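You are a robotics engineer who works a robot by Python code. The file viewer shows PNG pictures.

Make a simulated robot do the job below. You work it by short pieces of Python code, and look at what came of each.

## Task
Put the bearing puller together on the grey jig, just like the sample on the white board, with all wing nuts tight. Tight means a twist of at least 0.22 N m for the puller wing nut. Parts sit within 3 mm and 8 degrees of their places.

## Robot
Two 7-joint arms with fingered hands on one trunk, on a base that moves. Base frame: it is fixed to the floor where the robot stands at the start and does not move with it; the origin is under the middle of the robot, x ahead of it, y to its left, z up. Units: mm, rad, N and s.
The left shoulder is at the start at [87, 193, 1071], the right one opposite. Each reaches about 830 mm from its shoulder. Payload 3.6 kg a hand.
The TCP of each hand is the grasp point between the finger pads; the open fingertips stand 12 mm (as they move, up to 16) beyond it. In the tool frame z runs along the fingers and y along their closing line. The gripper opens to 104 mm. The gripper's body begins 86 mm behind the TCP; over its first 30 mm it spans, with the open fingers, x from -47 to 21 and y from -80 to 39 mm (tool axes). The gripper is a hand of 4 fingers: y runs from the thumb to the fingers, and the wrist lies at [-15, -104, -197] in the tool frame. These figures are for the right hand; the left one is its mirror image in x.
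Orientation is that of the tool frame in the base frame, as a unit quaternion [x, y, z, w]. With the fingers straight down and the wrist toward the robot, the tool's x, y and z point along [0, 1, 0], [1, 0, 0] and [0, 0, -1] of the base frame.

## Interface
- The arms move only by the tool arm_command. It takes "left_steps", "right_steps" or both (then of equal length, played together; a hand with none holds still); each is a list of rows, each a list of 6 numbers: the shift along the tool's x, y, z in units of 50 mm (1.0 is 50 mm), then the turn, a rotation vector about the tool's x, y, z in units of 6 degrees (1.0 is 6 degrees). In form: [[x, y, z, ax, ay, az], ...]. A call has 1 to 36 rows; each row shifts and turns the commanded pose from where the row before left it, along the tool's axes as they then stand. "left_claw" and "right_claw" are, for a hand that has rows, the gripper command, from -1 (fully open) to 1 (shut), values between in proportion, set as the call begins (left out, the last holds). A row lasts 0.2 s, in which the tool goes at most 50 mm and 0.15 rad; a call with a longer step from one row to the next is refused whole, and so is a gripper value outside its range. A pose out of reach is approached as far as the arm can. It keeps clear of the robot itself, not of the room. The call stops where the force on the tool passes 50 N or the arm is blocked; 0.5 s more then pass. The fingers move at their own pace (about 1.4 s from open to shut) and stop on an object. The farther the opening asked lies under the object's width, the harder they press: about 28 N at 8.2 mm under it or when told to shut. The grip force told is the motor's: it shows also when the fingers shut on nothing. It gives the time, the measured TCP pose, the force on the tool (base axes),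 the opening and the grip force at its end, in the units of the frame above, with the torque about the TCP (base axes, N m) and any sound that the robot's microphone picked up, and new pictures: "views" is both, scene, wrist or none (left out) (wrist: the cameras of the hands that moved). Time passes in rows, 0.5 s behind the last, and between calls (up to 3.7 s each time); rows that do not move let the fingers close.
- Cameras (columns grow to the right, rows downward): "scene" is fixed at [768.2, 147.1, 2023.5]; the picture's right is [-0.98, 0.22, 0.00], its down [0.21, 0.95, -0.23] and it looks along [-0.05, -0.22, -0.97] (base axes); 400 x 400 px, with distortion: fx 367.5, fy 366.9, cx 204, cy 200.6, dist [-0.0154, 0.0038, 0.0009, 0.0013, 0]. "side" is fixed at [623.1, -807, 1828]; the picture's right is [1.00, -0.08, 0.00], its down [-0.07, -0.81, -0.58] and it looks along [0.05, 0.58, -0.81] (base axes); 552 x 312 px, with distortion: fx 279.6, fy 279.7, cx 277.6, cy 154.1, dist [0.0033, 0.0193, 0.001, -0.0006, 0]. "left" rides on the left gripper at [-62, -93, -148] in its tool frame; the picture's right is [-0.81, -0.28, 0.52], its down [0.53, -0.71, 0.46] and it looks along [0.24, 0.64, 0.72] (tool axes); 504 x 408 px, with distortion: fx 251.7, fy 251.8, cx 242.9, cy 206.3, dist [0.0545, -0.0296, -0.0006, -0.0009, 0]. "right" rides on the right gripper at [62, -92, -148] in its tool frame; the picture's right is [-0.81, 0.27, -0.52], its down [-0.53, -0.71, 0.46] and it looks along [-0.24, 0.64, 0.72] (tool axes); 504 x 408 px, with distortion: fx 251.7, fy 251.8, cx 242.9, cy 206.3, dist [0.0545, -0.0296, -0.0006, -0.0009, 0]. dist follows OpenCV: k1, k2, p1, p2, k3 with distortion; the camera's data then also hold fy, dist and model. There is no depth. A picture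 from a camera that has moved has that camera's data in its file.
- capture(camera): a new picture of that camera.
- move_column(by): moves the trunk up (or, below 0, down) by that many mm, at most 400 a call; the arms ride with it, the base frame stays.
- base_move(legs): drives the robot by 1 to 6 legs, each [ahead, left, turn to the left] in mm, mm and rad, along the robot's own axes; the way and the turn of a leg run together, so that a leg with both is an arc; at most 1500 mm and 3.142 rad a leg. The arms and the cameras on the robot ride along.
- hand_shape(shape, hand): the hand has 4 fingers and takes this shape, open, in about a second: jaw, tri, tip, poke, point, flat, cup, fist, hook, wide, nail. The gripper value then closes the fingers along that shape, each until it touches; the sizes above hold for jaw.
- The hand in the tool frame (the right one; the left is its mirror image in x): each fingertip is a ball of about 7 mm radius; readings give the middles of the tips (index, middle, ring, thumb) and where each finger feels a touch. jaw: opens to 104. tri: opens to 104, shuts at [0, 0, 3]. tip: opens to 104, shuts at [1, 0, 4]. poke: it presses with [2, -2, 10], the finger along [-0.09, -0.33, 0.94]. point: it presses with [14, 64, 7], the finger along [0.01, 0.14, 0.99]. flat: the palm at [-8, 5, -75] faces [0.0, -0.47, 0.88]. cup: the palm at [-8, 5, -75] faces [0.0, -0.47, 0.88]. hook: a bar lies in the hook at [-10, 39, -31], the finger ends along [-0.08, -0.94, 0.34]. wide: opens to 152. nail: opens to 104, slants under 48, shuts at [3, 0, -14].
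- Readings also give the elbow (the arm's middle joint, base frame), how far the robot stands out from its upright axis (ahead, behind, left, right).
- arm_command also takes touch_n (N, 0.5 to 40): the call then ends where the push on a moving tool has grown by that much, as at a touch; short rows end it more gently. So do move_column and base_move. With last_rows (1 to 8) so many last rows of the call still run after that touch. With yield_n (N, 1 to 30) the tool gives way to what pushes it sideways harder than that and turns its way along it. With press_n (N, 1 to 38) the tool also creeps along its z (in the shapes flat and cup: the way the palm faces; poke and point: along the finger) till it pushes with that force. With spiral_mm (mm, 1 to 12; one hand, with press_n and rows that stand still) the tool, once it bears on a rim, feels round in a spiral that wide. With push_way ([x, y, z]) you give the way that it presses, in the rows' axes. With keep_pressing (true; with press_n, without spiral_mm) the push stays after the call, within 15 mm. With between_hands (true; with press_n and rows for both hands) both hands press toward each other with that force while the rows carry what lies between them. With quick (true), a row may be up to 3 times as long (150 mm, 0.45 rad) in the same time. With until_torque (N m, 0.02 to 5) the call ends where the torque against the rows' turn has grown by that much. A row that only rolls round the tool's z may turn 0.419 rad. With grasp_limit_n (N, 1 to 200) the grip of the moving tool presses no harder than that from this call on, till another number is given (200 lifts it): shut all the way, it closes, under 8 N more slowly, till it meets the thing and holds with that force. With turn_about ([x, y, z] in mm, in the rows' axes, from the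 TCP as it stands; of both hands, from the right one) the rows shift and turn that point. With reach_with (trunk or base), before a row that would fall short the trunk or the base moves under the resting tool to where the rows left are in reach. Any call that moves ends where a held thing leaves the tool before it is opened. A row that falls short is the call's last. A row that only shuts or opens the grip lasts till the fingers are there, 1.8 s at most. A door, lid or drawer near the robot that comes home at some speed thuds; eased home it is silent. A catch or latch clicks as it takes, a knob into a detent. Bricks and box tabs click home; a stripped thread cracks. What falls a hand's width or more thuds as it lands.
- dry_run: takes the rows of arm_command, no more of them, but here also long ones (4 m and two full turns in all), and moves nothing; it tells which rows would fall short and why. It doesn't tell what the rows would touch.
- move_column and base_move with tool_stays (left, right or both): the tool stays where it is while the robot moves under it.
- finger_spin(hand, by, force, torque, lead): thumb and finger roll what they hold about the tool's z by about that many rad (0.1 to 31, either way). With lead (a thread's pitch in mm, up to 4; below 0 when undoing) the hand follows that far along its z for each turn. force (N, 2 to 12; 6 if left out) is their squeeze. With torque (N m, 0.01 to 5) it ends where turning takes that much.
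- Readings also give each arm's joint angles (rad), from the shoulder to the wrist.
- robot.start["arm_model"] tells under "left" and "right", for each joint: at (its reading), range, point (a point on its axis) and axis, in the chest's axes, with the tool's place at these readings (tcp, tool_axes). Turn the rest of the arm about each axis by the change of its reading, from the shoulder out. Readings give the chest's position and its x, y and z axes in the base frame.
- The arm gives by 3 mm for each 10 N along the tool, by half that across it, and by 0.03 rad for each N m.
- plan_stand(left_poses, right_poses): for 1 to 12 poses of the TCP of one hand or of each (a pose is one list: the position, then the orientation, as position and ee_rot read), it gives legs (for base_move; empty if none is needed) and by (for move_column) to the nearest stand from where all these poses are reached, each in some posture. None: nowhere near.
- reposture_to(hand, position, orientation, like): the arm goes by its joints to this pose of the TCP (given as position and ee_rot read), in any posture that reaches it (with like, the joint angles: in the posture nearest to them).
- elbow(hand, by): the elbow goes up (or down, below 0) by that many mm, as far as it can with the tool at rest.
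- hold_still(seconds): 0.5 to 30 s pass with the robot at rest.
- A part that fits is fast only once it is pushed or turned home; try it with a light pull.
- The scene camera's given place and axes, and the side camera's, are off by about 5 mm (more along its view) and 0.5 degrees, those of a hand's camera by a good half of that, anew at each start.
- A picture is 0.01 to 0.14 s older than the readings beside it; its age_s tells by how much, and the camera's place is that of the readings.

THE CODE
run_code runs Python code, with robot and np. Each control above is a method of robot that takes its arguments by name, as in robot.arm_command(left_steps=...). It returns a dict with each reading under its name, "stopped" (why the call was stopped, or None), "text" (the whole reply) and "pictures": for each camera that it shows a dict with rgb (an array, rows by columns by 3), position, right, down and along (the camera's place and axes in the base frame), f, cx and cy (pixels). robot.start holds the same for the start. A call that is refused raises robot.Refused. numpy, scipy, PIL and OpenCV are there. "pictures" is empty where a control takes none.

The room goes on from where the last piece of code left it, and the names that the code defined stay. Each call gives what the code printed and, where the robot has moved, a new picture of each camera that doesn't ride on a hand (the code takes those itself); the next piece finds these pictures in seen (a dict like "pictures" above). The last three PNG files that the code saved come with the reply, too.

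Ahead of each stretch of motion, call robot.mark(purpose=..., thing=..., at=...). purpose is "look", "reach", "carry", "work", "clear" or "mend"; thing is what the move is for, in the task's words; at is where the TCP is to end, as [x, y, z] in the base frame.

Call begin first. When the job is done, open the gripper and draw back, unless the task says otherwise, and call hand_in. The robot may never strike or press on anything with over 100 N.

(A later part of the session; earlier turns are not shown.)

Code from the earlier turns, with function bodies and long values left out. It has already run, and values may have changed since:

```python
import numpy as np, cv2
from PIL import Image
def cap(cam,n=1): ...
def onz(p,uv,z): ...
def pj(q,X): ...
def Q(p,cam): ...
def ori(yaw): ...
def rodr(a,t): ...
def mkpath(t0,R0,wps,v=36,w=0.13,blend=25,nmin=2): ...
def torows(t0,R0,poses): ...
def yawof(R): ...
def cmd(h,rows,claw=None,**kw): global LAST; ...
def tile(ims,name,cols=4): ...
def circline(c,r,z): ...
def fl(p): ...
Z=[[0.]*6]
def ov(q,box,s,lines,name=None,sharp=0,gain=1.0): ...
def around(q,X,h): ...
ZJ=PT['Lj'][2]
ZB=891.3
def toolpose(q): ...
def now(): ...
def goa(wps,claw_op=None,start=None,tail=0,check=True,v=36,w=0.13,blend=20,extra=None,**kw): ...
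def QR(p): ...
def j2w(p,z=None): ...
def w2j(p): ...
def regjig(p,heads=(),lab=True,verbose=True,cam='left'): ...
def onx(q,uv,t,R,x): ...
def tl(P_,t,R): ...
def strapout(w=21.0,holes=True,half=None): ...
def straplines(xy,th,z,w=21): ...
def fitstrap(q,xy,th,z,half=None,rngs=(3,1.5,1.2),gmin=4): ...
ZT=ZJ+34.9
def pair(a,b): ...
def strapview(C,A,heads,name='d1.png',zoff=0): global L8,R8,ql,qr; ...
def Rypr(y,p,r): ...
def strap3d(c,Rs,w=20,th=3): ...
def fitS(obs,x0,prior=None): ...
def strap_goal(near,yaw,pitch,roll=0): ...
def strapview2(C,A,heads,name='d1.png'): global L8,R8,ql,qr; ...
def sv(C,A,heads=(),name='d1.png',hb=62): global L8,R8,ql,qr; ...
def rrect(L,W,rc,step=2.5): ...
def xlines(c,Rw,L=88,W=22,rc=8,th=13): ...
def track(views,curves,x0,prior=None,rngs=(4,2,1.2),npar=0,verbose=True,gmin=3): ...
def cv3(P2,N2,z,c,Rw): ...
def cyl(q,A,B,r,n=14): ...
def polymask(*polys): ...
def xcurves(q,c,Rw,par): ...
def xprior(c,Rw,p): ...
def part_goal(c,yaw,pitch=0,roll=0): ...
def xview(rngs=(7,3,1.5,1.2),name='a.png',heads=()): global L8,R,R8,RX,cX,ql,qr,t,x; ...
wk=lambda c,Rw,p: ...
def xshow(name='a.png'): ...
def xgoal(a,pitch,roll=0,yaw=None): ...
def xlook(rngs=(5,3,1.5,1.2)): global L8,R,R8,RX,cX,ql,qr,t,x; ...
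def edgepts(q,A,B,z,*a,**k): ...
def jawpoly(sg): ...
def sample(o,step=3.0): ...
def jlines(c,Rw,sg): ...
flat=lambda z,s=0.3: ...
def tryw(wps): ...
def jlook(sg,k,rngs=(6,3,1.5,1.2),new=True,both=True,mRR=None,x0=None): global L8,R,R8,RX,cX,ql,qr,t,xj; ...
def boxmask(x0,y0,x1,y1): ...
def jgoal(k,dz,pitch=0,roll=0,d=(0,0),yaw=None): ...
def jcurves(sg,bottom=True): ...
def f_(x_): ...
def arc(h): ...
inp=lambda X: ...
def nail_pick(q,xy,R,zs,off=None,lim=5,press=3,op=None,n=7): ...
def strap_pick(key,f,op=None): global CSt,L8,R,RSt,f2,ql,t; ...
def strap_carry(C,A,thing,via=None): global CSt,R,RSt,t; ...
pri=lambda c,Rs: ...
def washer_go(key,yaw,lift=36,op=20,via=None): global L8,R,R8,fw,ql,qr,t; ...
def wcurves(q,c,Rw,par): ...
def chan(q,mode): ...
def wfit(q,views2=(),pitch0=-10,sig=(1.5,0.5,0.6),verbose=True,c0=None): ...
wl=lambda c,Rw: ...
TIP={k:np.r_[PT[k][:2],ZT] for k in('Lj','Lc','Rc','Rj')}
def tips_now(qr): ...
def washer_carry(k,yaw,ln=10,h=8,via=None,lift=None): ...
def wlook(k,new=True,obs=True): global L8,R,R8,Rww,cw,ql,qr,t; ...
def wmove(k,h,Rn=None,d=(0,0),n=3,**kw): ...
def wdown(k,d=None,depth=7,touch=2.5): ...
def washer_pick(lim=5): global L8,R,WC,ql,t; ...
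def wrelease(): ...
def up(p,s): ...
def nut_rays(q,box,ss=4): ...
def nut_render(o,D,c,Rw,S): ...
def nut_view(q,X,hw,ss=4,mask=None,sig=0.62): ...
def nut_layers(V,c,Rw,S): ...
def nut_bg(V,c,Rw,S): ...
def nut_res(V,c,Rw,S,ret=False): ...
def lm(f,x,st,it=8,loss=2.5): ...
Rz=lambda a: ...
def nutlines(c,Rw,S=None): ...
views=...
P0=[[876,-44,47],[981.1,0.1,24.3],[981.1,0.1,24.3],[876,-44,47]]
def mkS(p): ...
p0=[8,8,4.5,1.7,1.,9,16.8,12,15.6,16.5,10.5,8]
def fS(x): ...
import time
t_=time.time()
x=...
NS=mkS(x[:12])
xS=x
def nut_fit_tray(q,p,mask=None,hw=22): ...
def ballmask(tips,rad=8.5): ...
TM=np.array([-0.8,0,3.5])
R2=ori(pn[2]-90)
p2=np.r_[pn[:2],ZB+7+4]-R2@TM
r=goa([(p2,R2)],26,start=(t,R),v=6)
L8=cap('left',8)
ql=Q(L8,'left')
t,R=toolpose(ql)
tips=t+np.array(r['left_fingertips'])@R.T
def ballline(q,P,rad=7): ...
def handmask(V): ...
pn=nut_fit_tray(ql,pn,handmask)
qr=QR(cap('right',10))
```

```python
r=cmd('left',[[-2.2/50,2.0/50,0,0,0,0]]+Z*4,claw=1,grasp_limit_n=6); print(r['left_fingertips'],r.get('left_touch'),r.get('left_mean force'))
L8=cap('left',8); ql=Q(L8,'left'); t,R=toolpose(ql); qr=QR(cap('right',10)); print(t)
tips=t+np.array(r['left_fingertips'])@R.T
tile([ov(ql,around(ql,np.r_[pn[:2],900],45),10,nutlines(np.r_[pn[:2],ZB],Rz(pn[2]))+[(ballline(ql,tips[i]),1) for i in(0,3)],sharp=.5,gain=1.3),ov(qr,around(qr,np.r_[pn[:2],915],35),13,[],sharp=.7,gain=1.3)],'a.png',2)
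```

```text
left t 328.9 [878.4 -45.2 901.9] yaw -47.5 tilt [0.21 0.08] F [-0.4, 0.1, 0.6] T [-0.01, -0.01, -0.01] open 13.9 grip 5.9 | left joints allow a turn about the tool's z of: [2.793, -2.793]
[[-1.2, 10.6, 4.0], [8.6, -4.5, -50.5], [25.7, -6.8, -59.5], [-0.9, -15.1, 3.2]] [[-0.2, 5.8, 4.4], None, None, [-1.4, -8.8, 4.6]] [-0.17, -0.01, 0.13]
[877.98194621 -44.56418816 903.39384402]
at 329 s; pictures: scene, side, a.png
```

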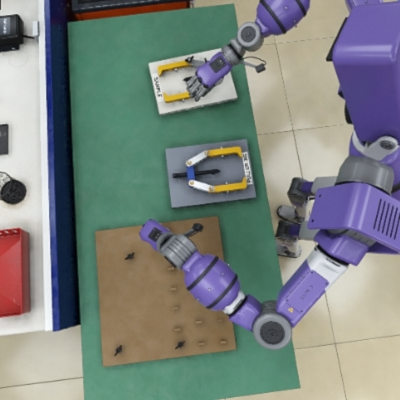

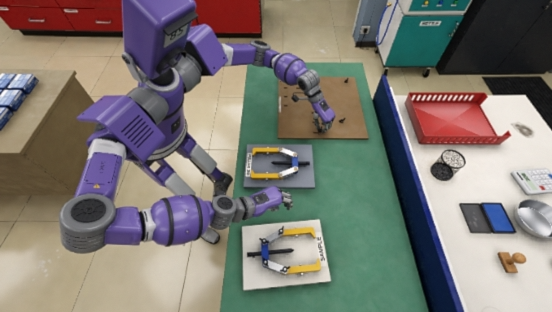

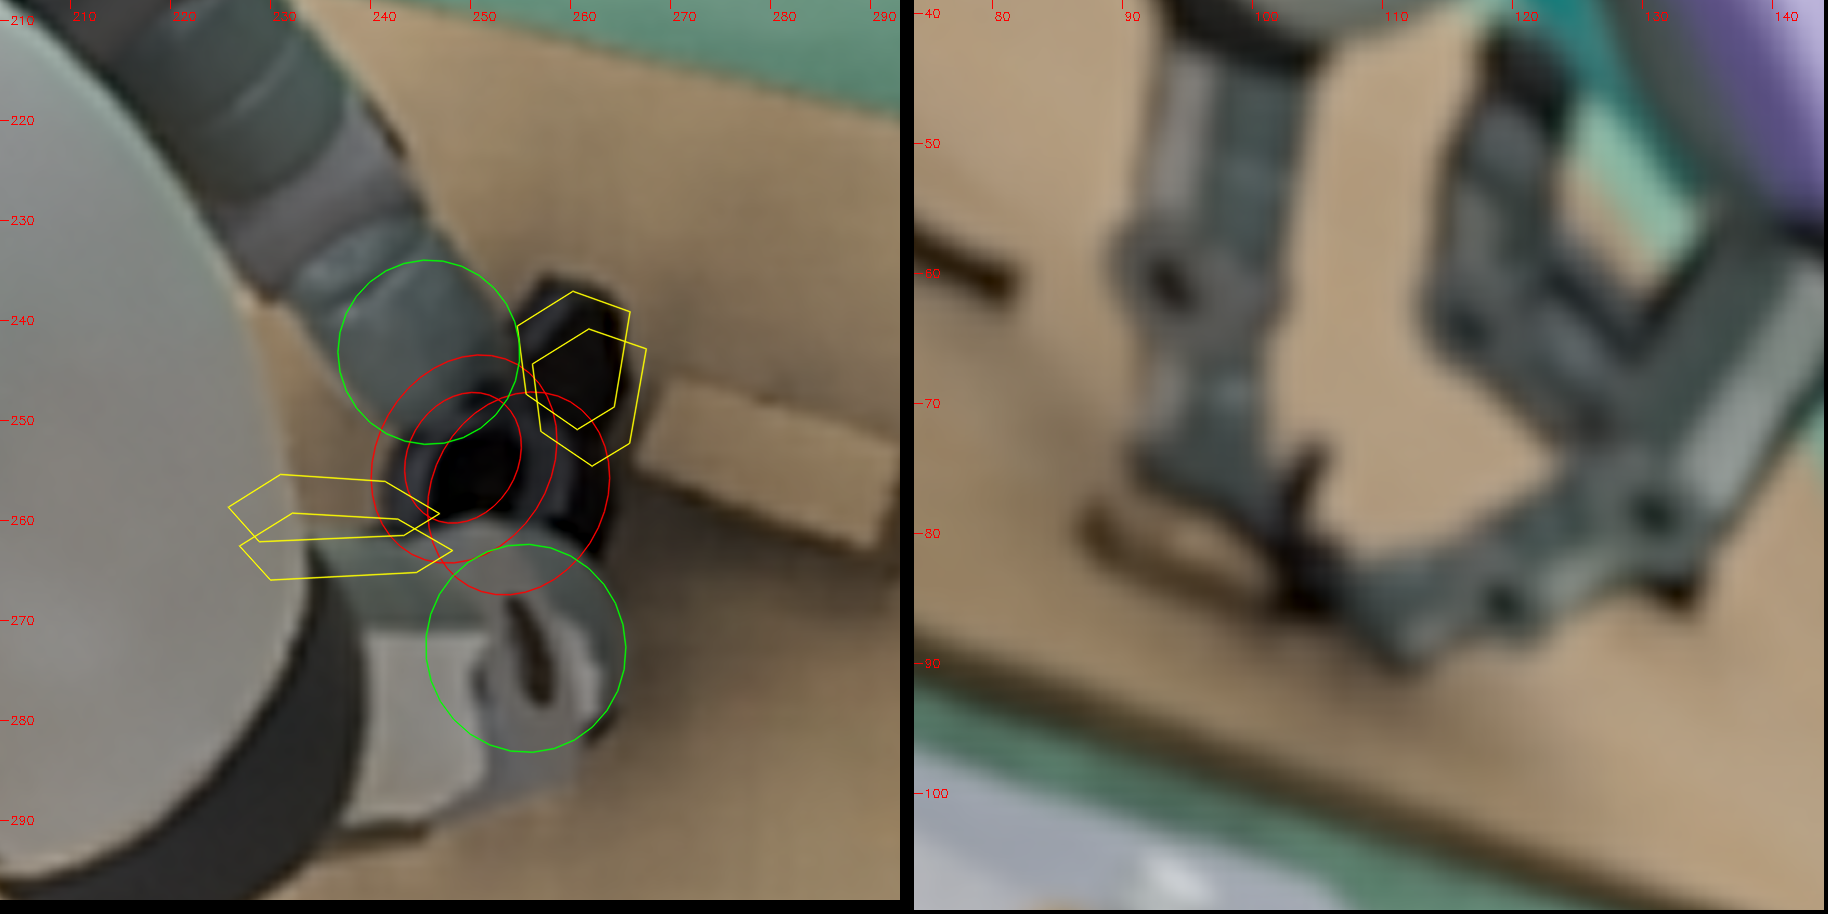

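```python
NC=np.array([-0.8,-1.5,11.6])   # nut base in the tool
def nut_carry(k,yaw,h=8,via=None):
    t,R=now(); Rg=ori(yaw); pg=TIP[k]+[0,0,h]-Rg@NC
    robot.mark(purpose='carry',thing='wing nut',at=fl(pg-[0,0,h+2]))
    pre=[(t+[0,0,6],R),(t+[0,0,15],R)]
    poses=pre+mkpath(pre[-1][0],R,[(np.r_[t[:2],972],R)]+(via or [])+[(pg+[0,0,18],Rg),(pg,Rg)],v=42,w=0.142,blend=22)
    rows=torows(t,R,poses); x_=robot.dry_run(left_steps=rows); assert 'every row' in x_['text'],x_['text']
    r=cmd('left',rows); print(r['left_fingertips'],r.get('left_touch')); return r
r=nut_carry('Rj',-38)
L8=cap('left',8); R8=cap('right',14); ql=regjig(L8,()); qr=QR(R8); t,R=toolpose(ql); print(t)
cN=t+R@NC; RN=Rz(yawof(R)+90+15)
ls=nutlines(cN,RN)+[(circline(TIP['Rj'][:2],2.9,ZT),1)]
tile([ov(ql,(222,225,282,285),13,ls,gain=1.5,sharp=.4),ov(qr,around(qr,TIP['Rj']+[0,0,8],30),13,ls,gain=1.4,sharp=.8),ov(ql,(222,225,282,285),13,[],gain=1.5,sharp=.4),ov(qr,around(qr,TIP['Rj']+[0,0,8],30),13,[],gain=1.4,sharp=.8)],'a.png',2)
```

```text
left t 332.4 [ 681.2 -267.8  953.3] yaw -38.4 tilt [-0.1  -0.05] F [-0.3, 0.5, -0.2] T [0.0, 0.01, -0.02] open 0.0 grip 2.9 | left joints allow a turn about the tool's z of: [4.014, -0.349] / stopped in row 13 (left hand): the held thing left the tool; the commanded pose is now the measured one
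[[-1.0, 5.8, 3.7], [7.8, -4.5, -47.2], [25.3, -7.4, -55.0], [-0.2, -8.5, 3.1]] None
reg ['far18', 'left11', 'right37', 'l46'] [-0.66  0.27 -0.42] [-0.03 -0.04  0.03] rms 0.19
[ 681.31034589 -268.03563687  954.08512532]
at 332 s; pictures: scene, side, a.png
```

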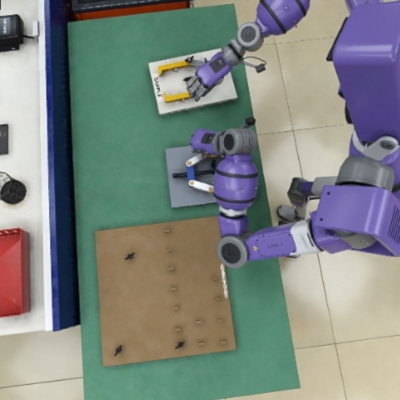

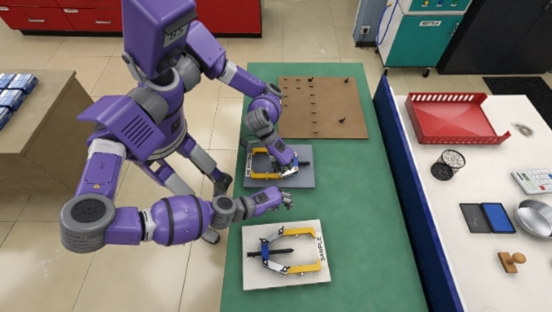

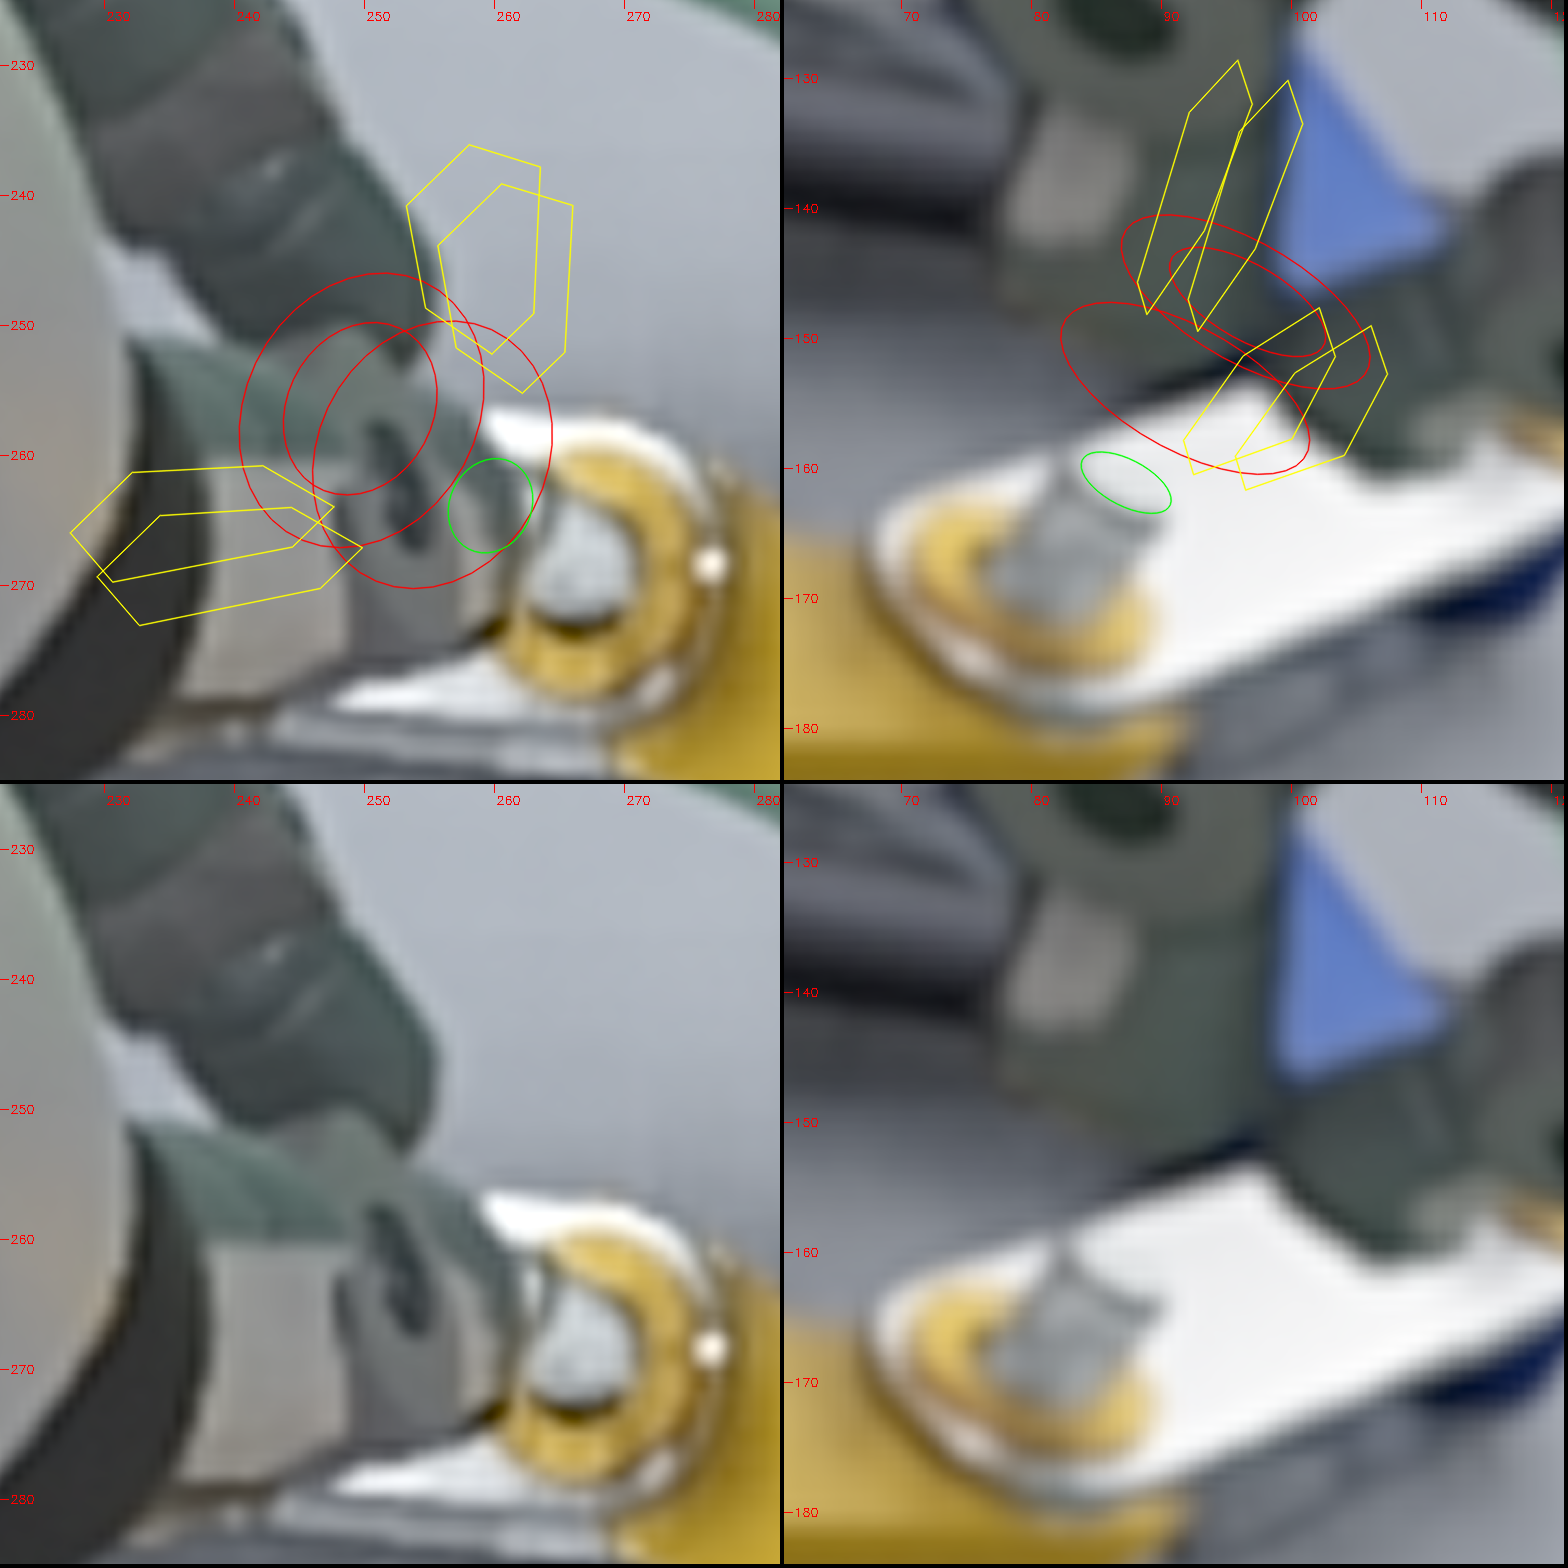

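```python
print(r['text'][-400:])
qs=cap('scene',8); qd=cap('side',8)
Image.fromarray(up(ql,3)).save('a.png')
Image.fromarray(cv2.resize(qr['rgb'][40:300,0:260],None,fx=5,fy=5,interpolation=cv2.INTER_CUBIC)).save('b.png')
tile([cv2.resize(qs['rgb'][100:260,130:290],None,fx=6,fy=6,interpolation=cv2.INTER_CUBIC),cv2.resize(qd['rgb'][100:260,210:370],None,fx=6,fy=6,interpolation=cv2.INTER_CUBIC)],'c.png',2)
```

```text
z of: [4.014, -0.349]
trunk travel left (down, up): [-438.0, 98.0]
robot x, y, heading: [264.2, -52.2, -0.551]
stands out: [582.0, 260.0, 377.0, 511.0]
chest position: [299.9, -76.6, 1214.3]
chest axes: [[0.773, -0.4782, -0.4169], [0.5261, 0.8504, 0.0], [0.3546, -0.2193, 0.9089]]
stops so far: 1
stopped in row 13 (left hand): the held thing left the tool; the commanded pose is now the measured one
at 332 s; pictures: a.png, b.png, c.png
```

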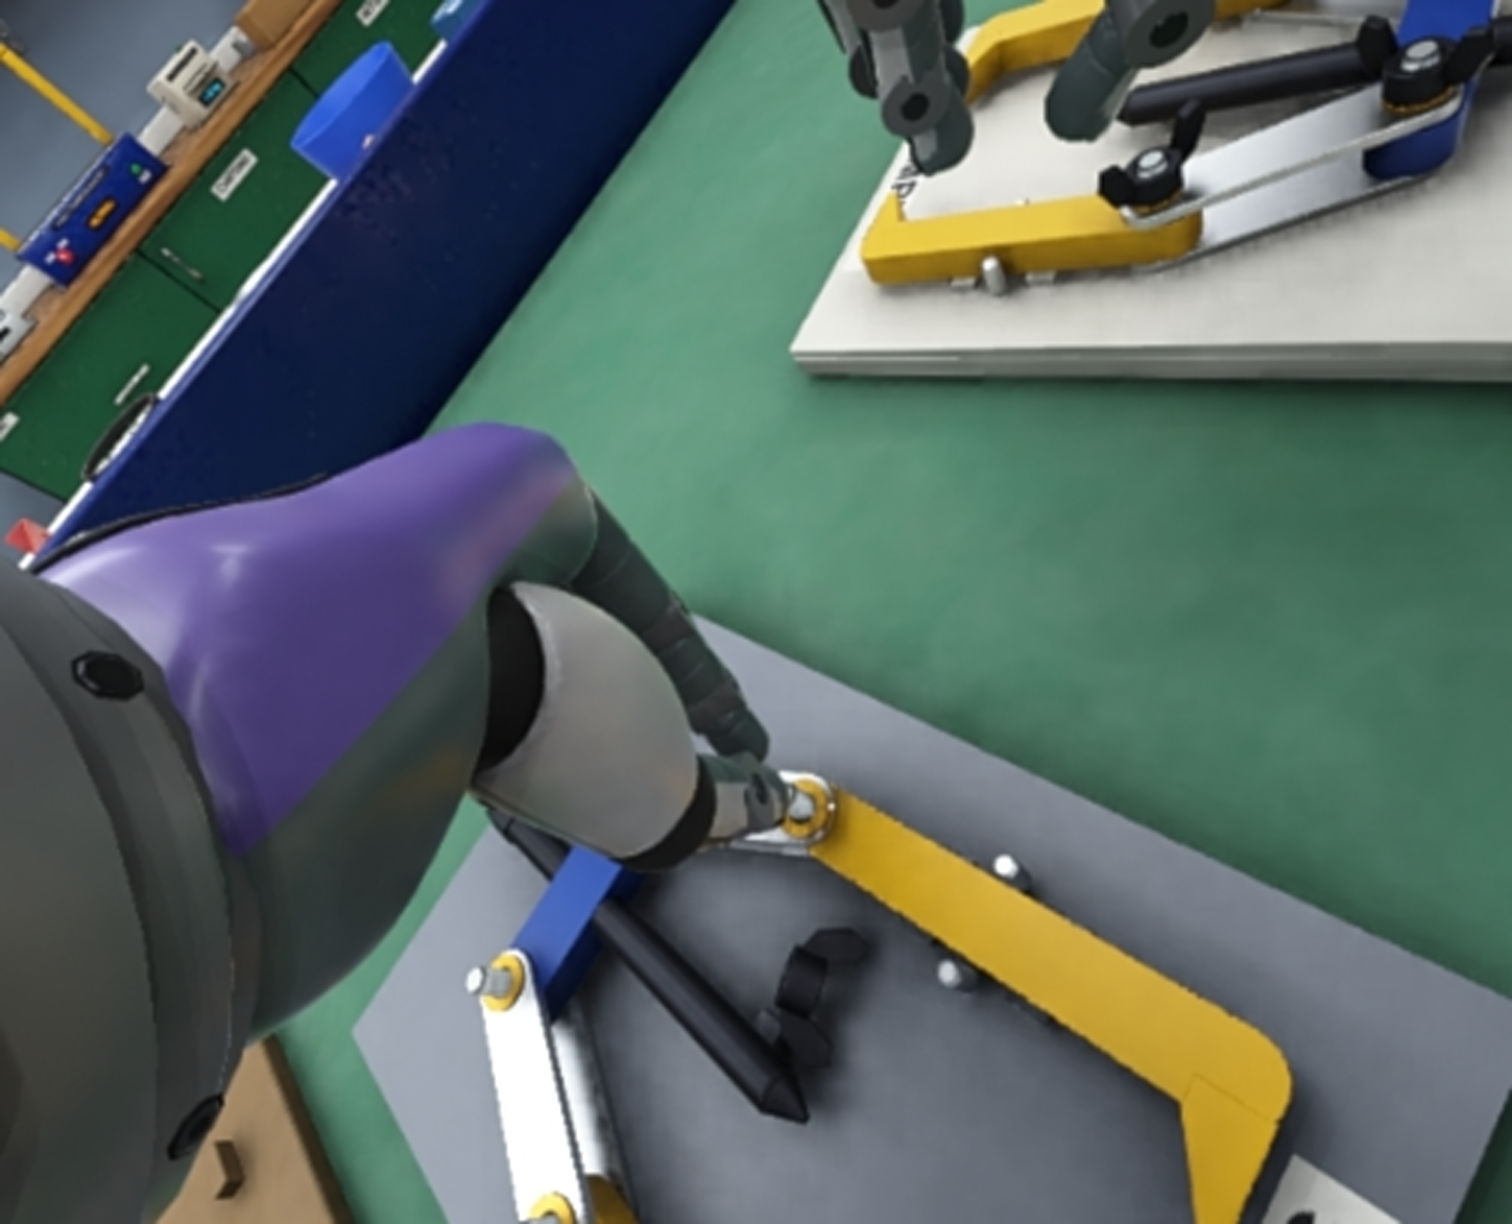

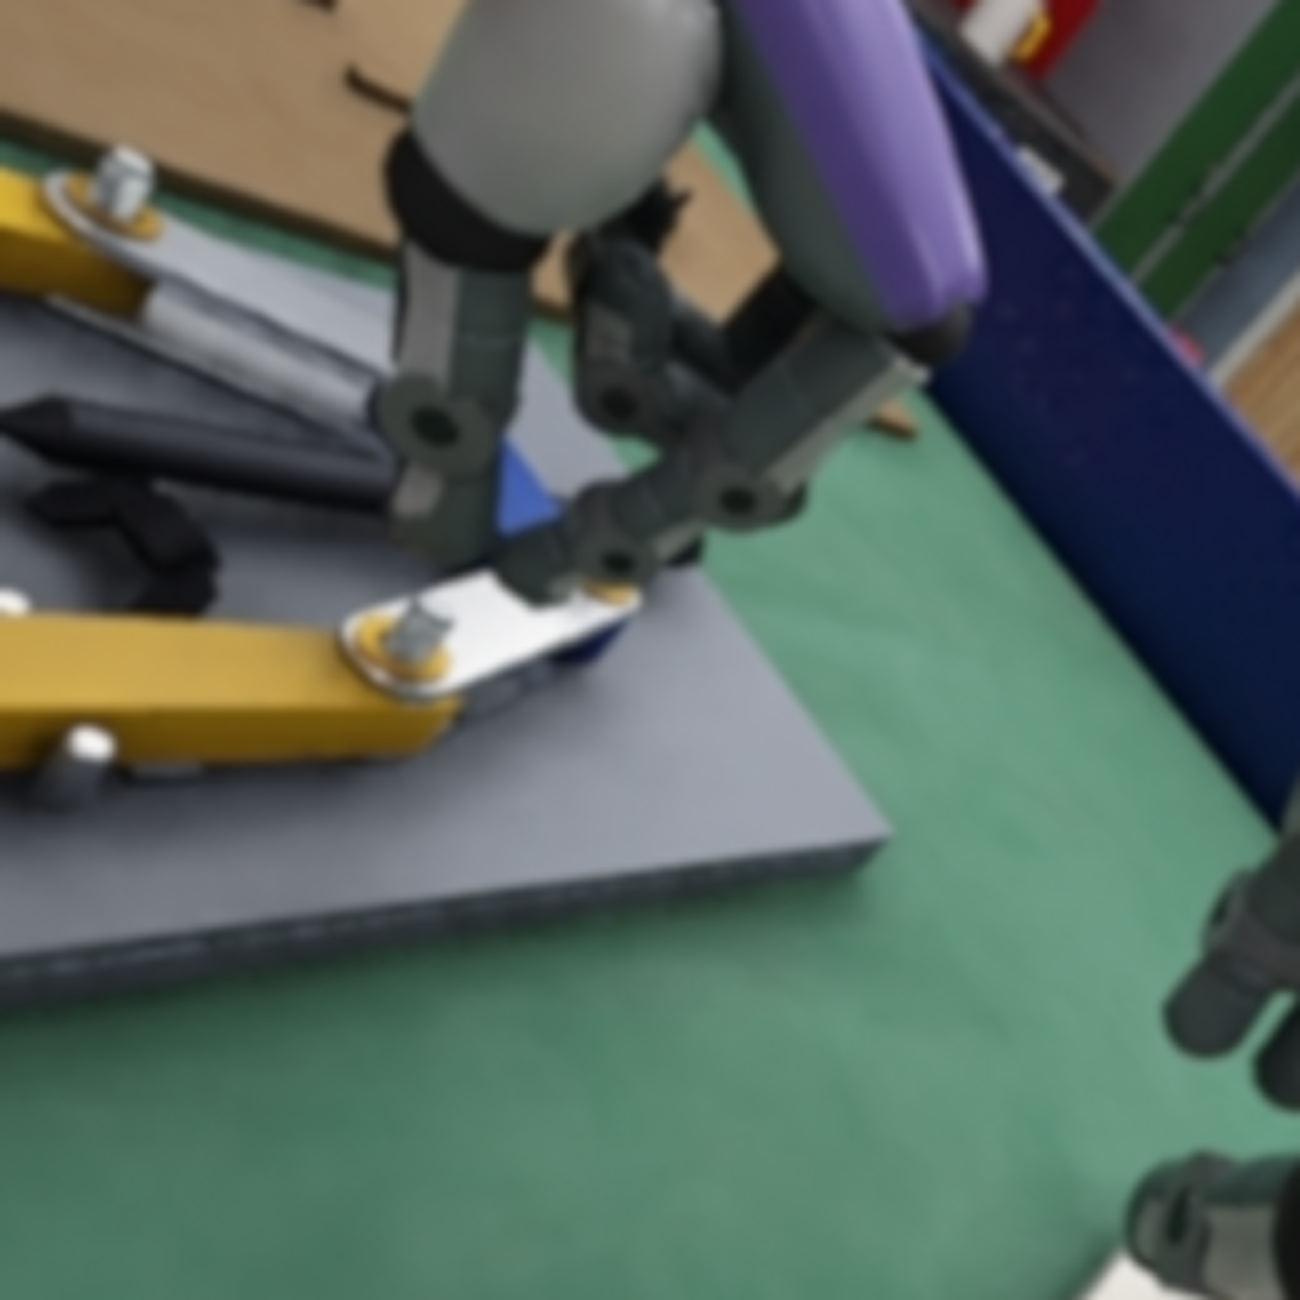

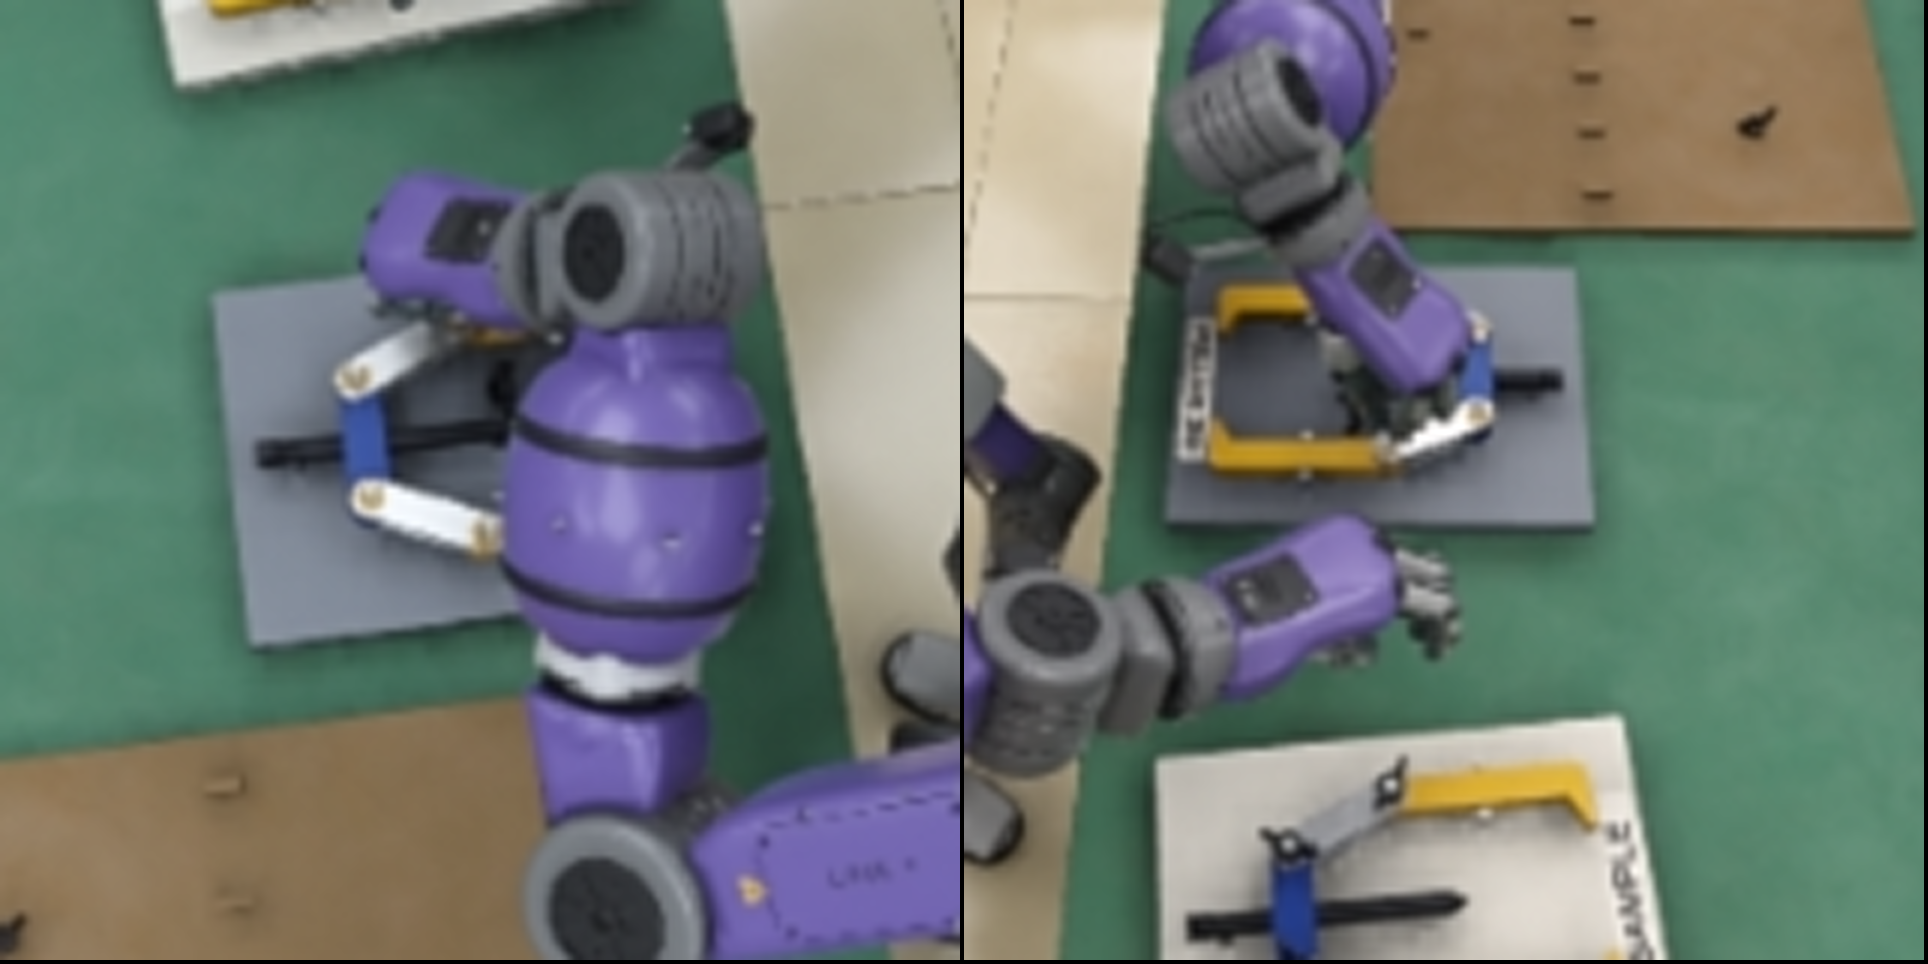

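```python
L8=cap('left',14); ql=regjig(L8,()); qr=QR(cap('right',16)); qF=ql; qFr=qr
c0=onz(ql,np.array([[267,328.]]),ZJ+8)[0]; print(c0)
def Rlie(az,roll,tip=0):
    # nut z (toward the wings) along azimuth az, raised by tip; roll about it
    a=np.array([np.cos(np.radians(az)),np.sin(np.radians(az)),0]); w=np.cross([0,0,1.],a); R0=np.c_[w,np.cross(a,w),a]
    return rodr(w,-np.radians(tip))@R0@Rz(roll)
def nut_render(o,D,c,Rw,S):
    o=Rw.T@(o-c); D=D@Rw; n=len(D); best=np.full(n,np.inf); lab=np.zeros(n,np.int8)
    a=D[:,0]**2+D[:,1]**2; b=o[0]*D[:,0]+o[1]*D[:,1]; cc=o[0]**2+o[1]**2-S['rh']**2; ds=b*b-a*cc; ok=ds>0; sq=np.sqrt(np.maximum(ds,0))
    t0=(-b-sq)/a; t1=(-b+sq)/a; ta=(S['h']-o[2])/D[:,2]; tb=(0-o[2])/D[:,2]; ta,tb=np.minimum(ta,tb),np.maximum(ta,tb); tin=np.maximum(t0,ta); hit=ok&(tin<np.minimum(t1,tb))
    top=hit&(ta>=t0); P=o[:2]+D[:,:2]*ta[:,None]; bore=top&((P**2).sum(1)<S['rb']**2)
    best[hit]=tin[hit]; lab[hit]=1; lab[top]=2; lab[bore]=3
    pl=np.array(S['poly'],float)
    for s in(1,-1):
        N=[[0,1,0],[0,-1,0]]; d=[S['th'],S['th']]
        for i in range(len(pl)):
            e=pl[(i+1)%len(pl)]-pl[i]; nn=np.array([e[1],-e[0]])/np.linalg.norm(e); N.append([s*nn[0],0,nn[1]]); d.append(nn@pl[i])
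        N=np.array(N,float); d=np.array(d); den=D@N.T; tt=(d-N@o)/np.where(np.abs(den)<1e-9,1e-9,den)
        te=np.where(den<0,tt,-np.inf); k=te.argmax(1); tin=te.max(1); tout=np.where(den>=0,tt,np.inf).min(1); h=(tin<tout)&(tin<best)
        best[h]=tin[h]; lab[h]=np.where(N[k[h],2]>0.9,2,1)
    return lab
RF=Rlie(180,0); cF=c0-RF[:,2]*4
def showF(cF,RF):
    ls=nutlines(cF,RF)
    tile([ov(ql,(235,295,305,365),12,ls,gain=2.0,sharp=.4),ov(qr,(0,110,70,180),12,ls,gain=2.0,sharp=.6),ov(ql,(235,295,305,365),12,[],gain=2.0,sharp=.4),ov(qr,(0,110,70,180),12,[],gain=2.0,sharp=.6)],'a.png',2)
showF(cF,RF)
```

```text
reg ['far18', 'left11', 'right37', 'l46'] [-0.65  0.27 -0.42] [-0.03 -0.04  0.03] rms 0.19
[ 665.83649373 -226.38588835  905.4416125 ]
at 332 s; pictures: a.png
```

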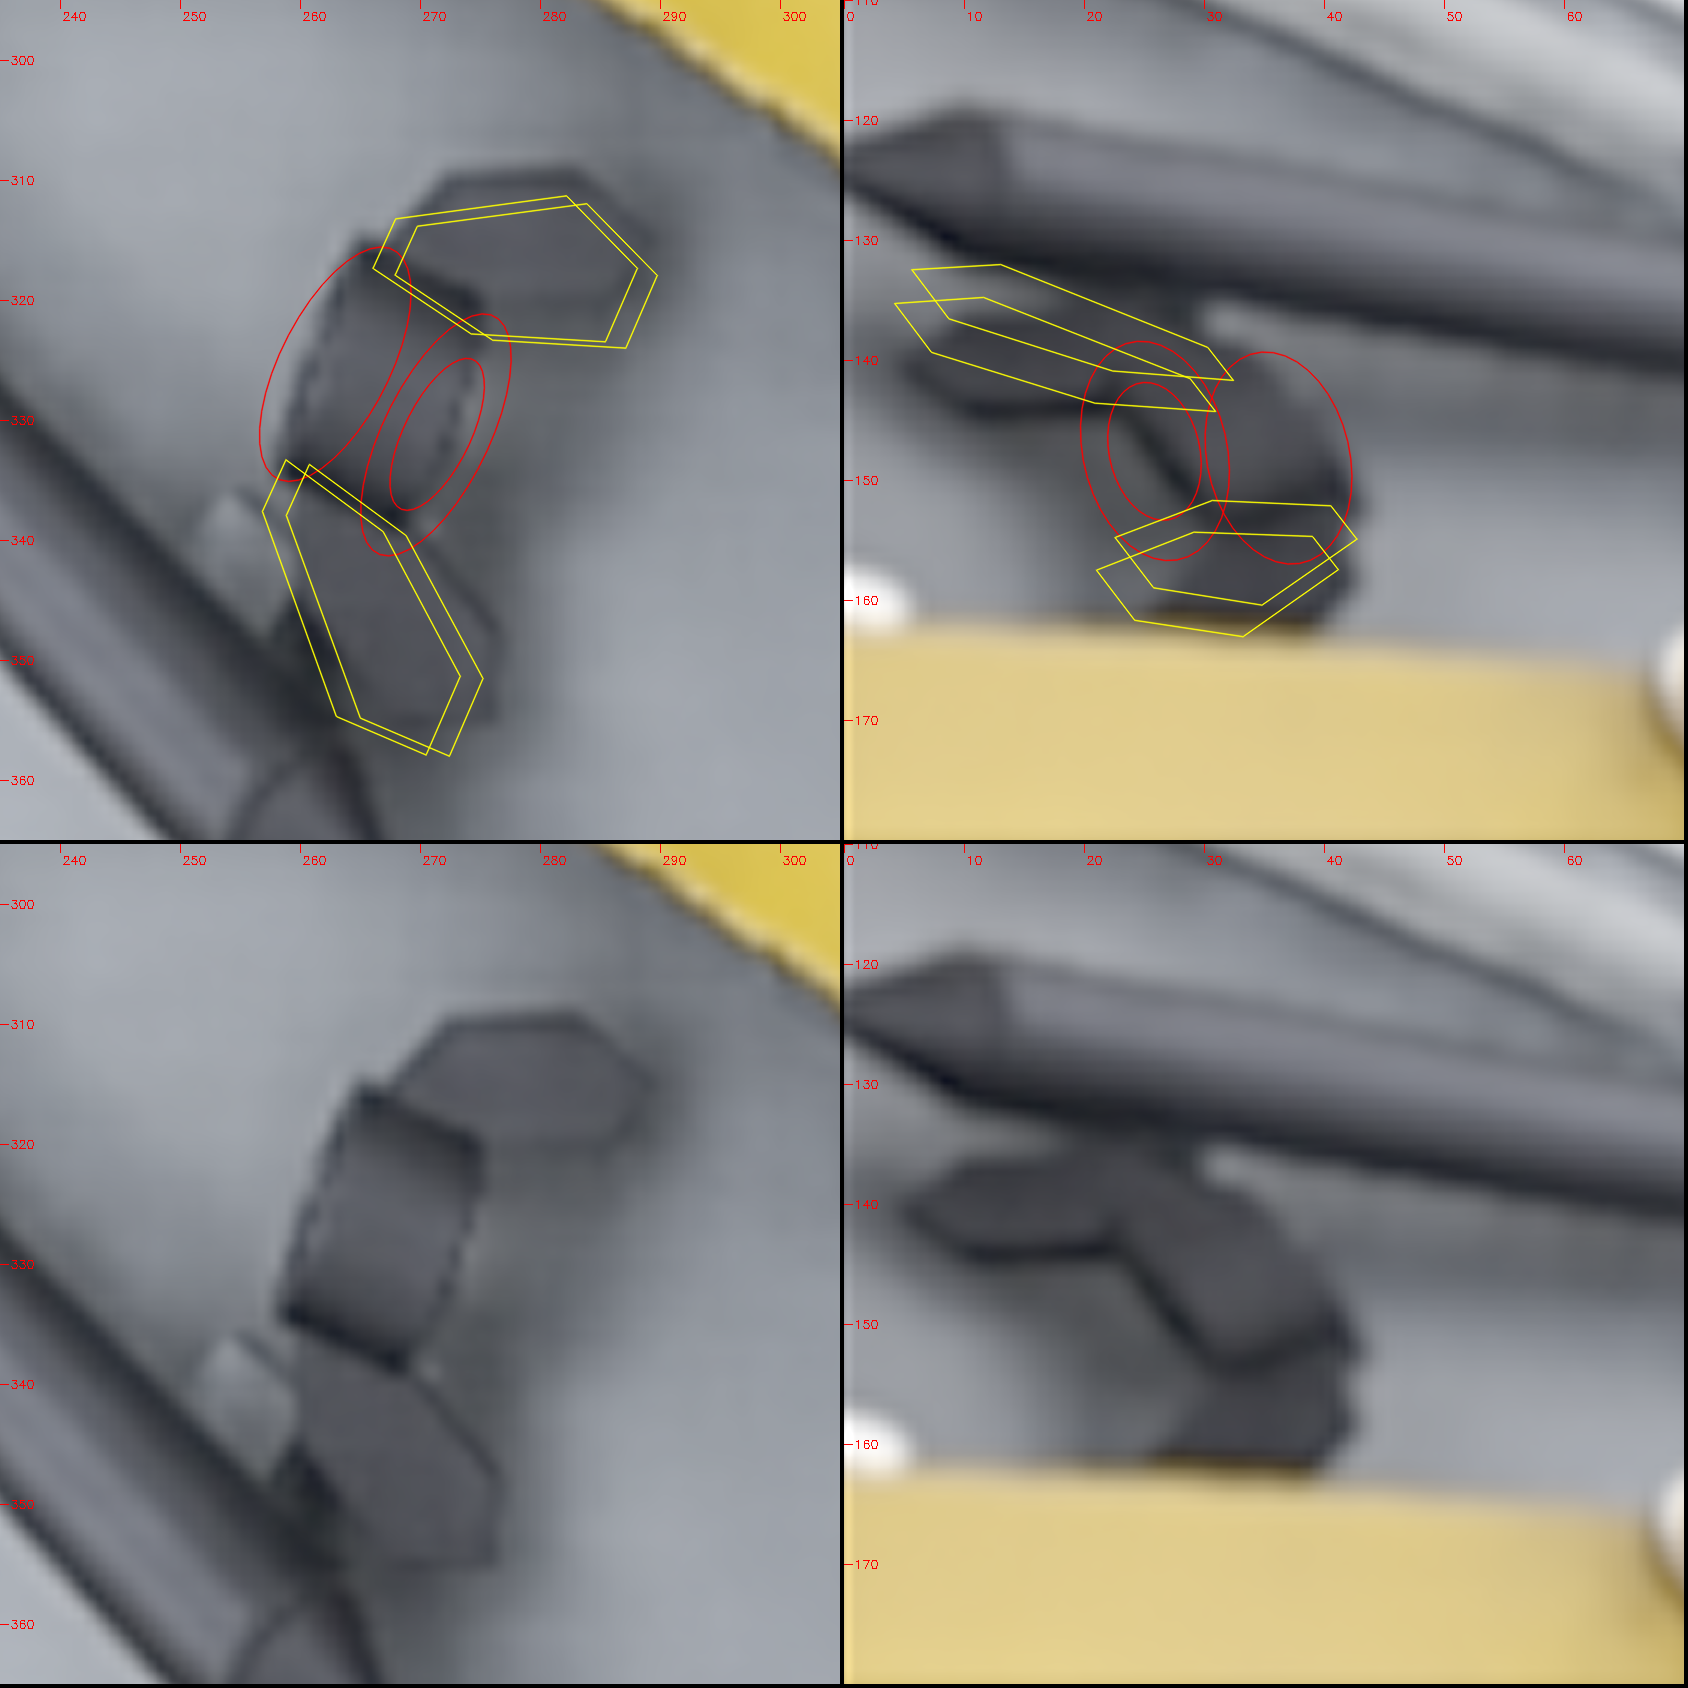

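```python
def pmask(V,polys):
    M=np.ones((408,504),np.uint8)
    for p in polys: cv2.fillPoly(M,[np.array(p,np.int32)],0)
    x0,y0,x1,y1=V['box']; return M[y0:y1,x0:x1].astype(float)
V1=nut_view(ql,c0,33,ss=3); V1['mask']=pmask(V1,[[(230,320),(250,333),(259,335),(262,348),(266,356),(270,370),(230,370)],[(280,290),(310,290),(310,314),(284,297)]])
V2=nut_view(qr,c0,30,ss=3,sig=.9); V2['mask']=pmask(V2,[[(0,100),(70,100),(70,143),(31,138),(0,134)],[(0,158),(8,158),(8,160),(70,162),(70,190),(0,190)]])
NS['poly']=[(6.5,1.5),(12.3,2.6),(17,10.6),(15.45,16.8),(10.6,16.8),(6.5,8.4)]
x=np.r_[c0+[4,0,2],182,0,-28]
for rep in range(4):
    for V in(V1,V2): nut_bg(V,x[:3],Rlie(*x[3:]),NS)
    x,sd,rms=lm(lambda x:np.concatenate([nut_res(V,x[:3],Rlie(*x[3:]),NS)*2 for V in(V1,V2)]),x,[.4,.4,.4,2,2,2],it=4); print(x.round(1),sd.round(2),round(rms,2))
cF,RF=x[:3],Rlie(*x[3:]); xF=x; showF(cF,RF)
for l,_ in nutlines(cF,RF): print(l[l[:,2].argmin()].round(1)-[0,0,round(ZJ,1)],l[l[:,2].argmax()].round(1)-[0,0,round(ZJ,1)])
```

```text
[ 669.5 -226.8  908.   186.1    2.9  -29.2] [0.04 0.04 0.07 0.14 0.34 0.14] 1.8
[ 668.7 -226.9  909.2  187.9    3.2  -34.9] [0.05 0.04 0.07 0.14 0.3  0.23] 1.61
[ 668.3 -226.9  909.8  188.7    3.3  -37.9] [0.05 0.04 0.07 0.15 0.32 0.2 ] 1.61
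[ 668.3 -226.9  909.8  188.7    3.3  -37.9] [0.05 0.04 0.07 0.15 0.29 0.21] 1.62
[ 673.2 -226.3    6.1] [ 663.5 -228.1   18.7]
[ 666.6 -227.3    0.9] [ 657.  -229.1   13.5]
[ 664.8 -227.5    3.3] [ 658.8 -228.7   11.2]
[ 657.4 -239.4    1.2] [ 668.9 -233.5   10.4]
[ 655.4 -239.5    3.9] [ 666.8 -233.6   13.1]
[ 654.4 -213.5    0. ] [ 667.4 -220.6    9.8]
[ 652.4 -213.6    2.7] [ 665.3 -220.7   12.5]
at 332 s; pictures: a.png
```

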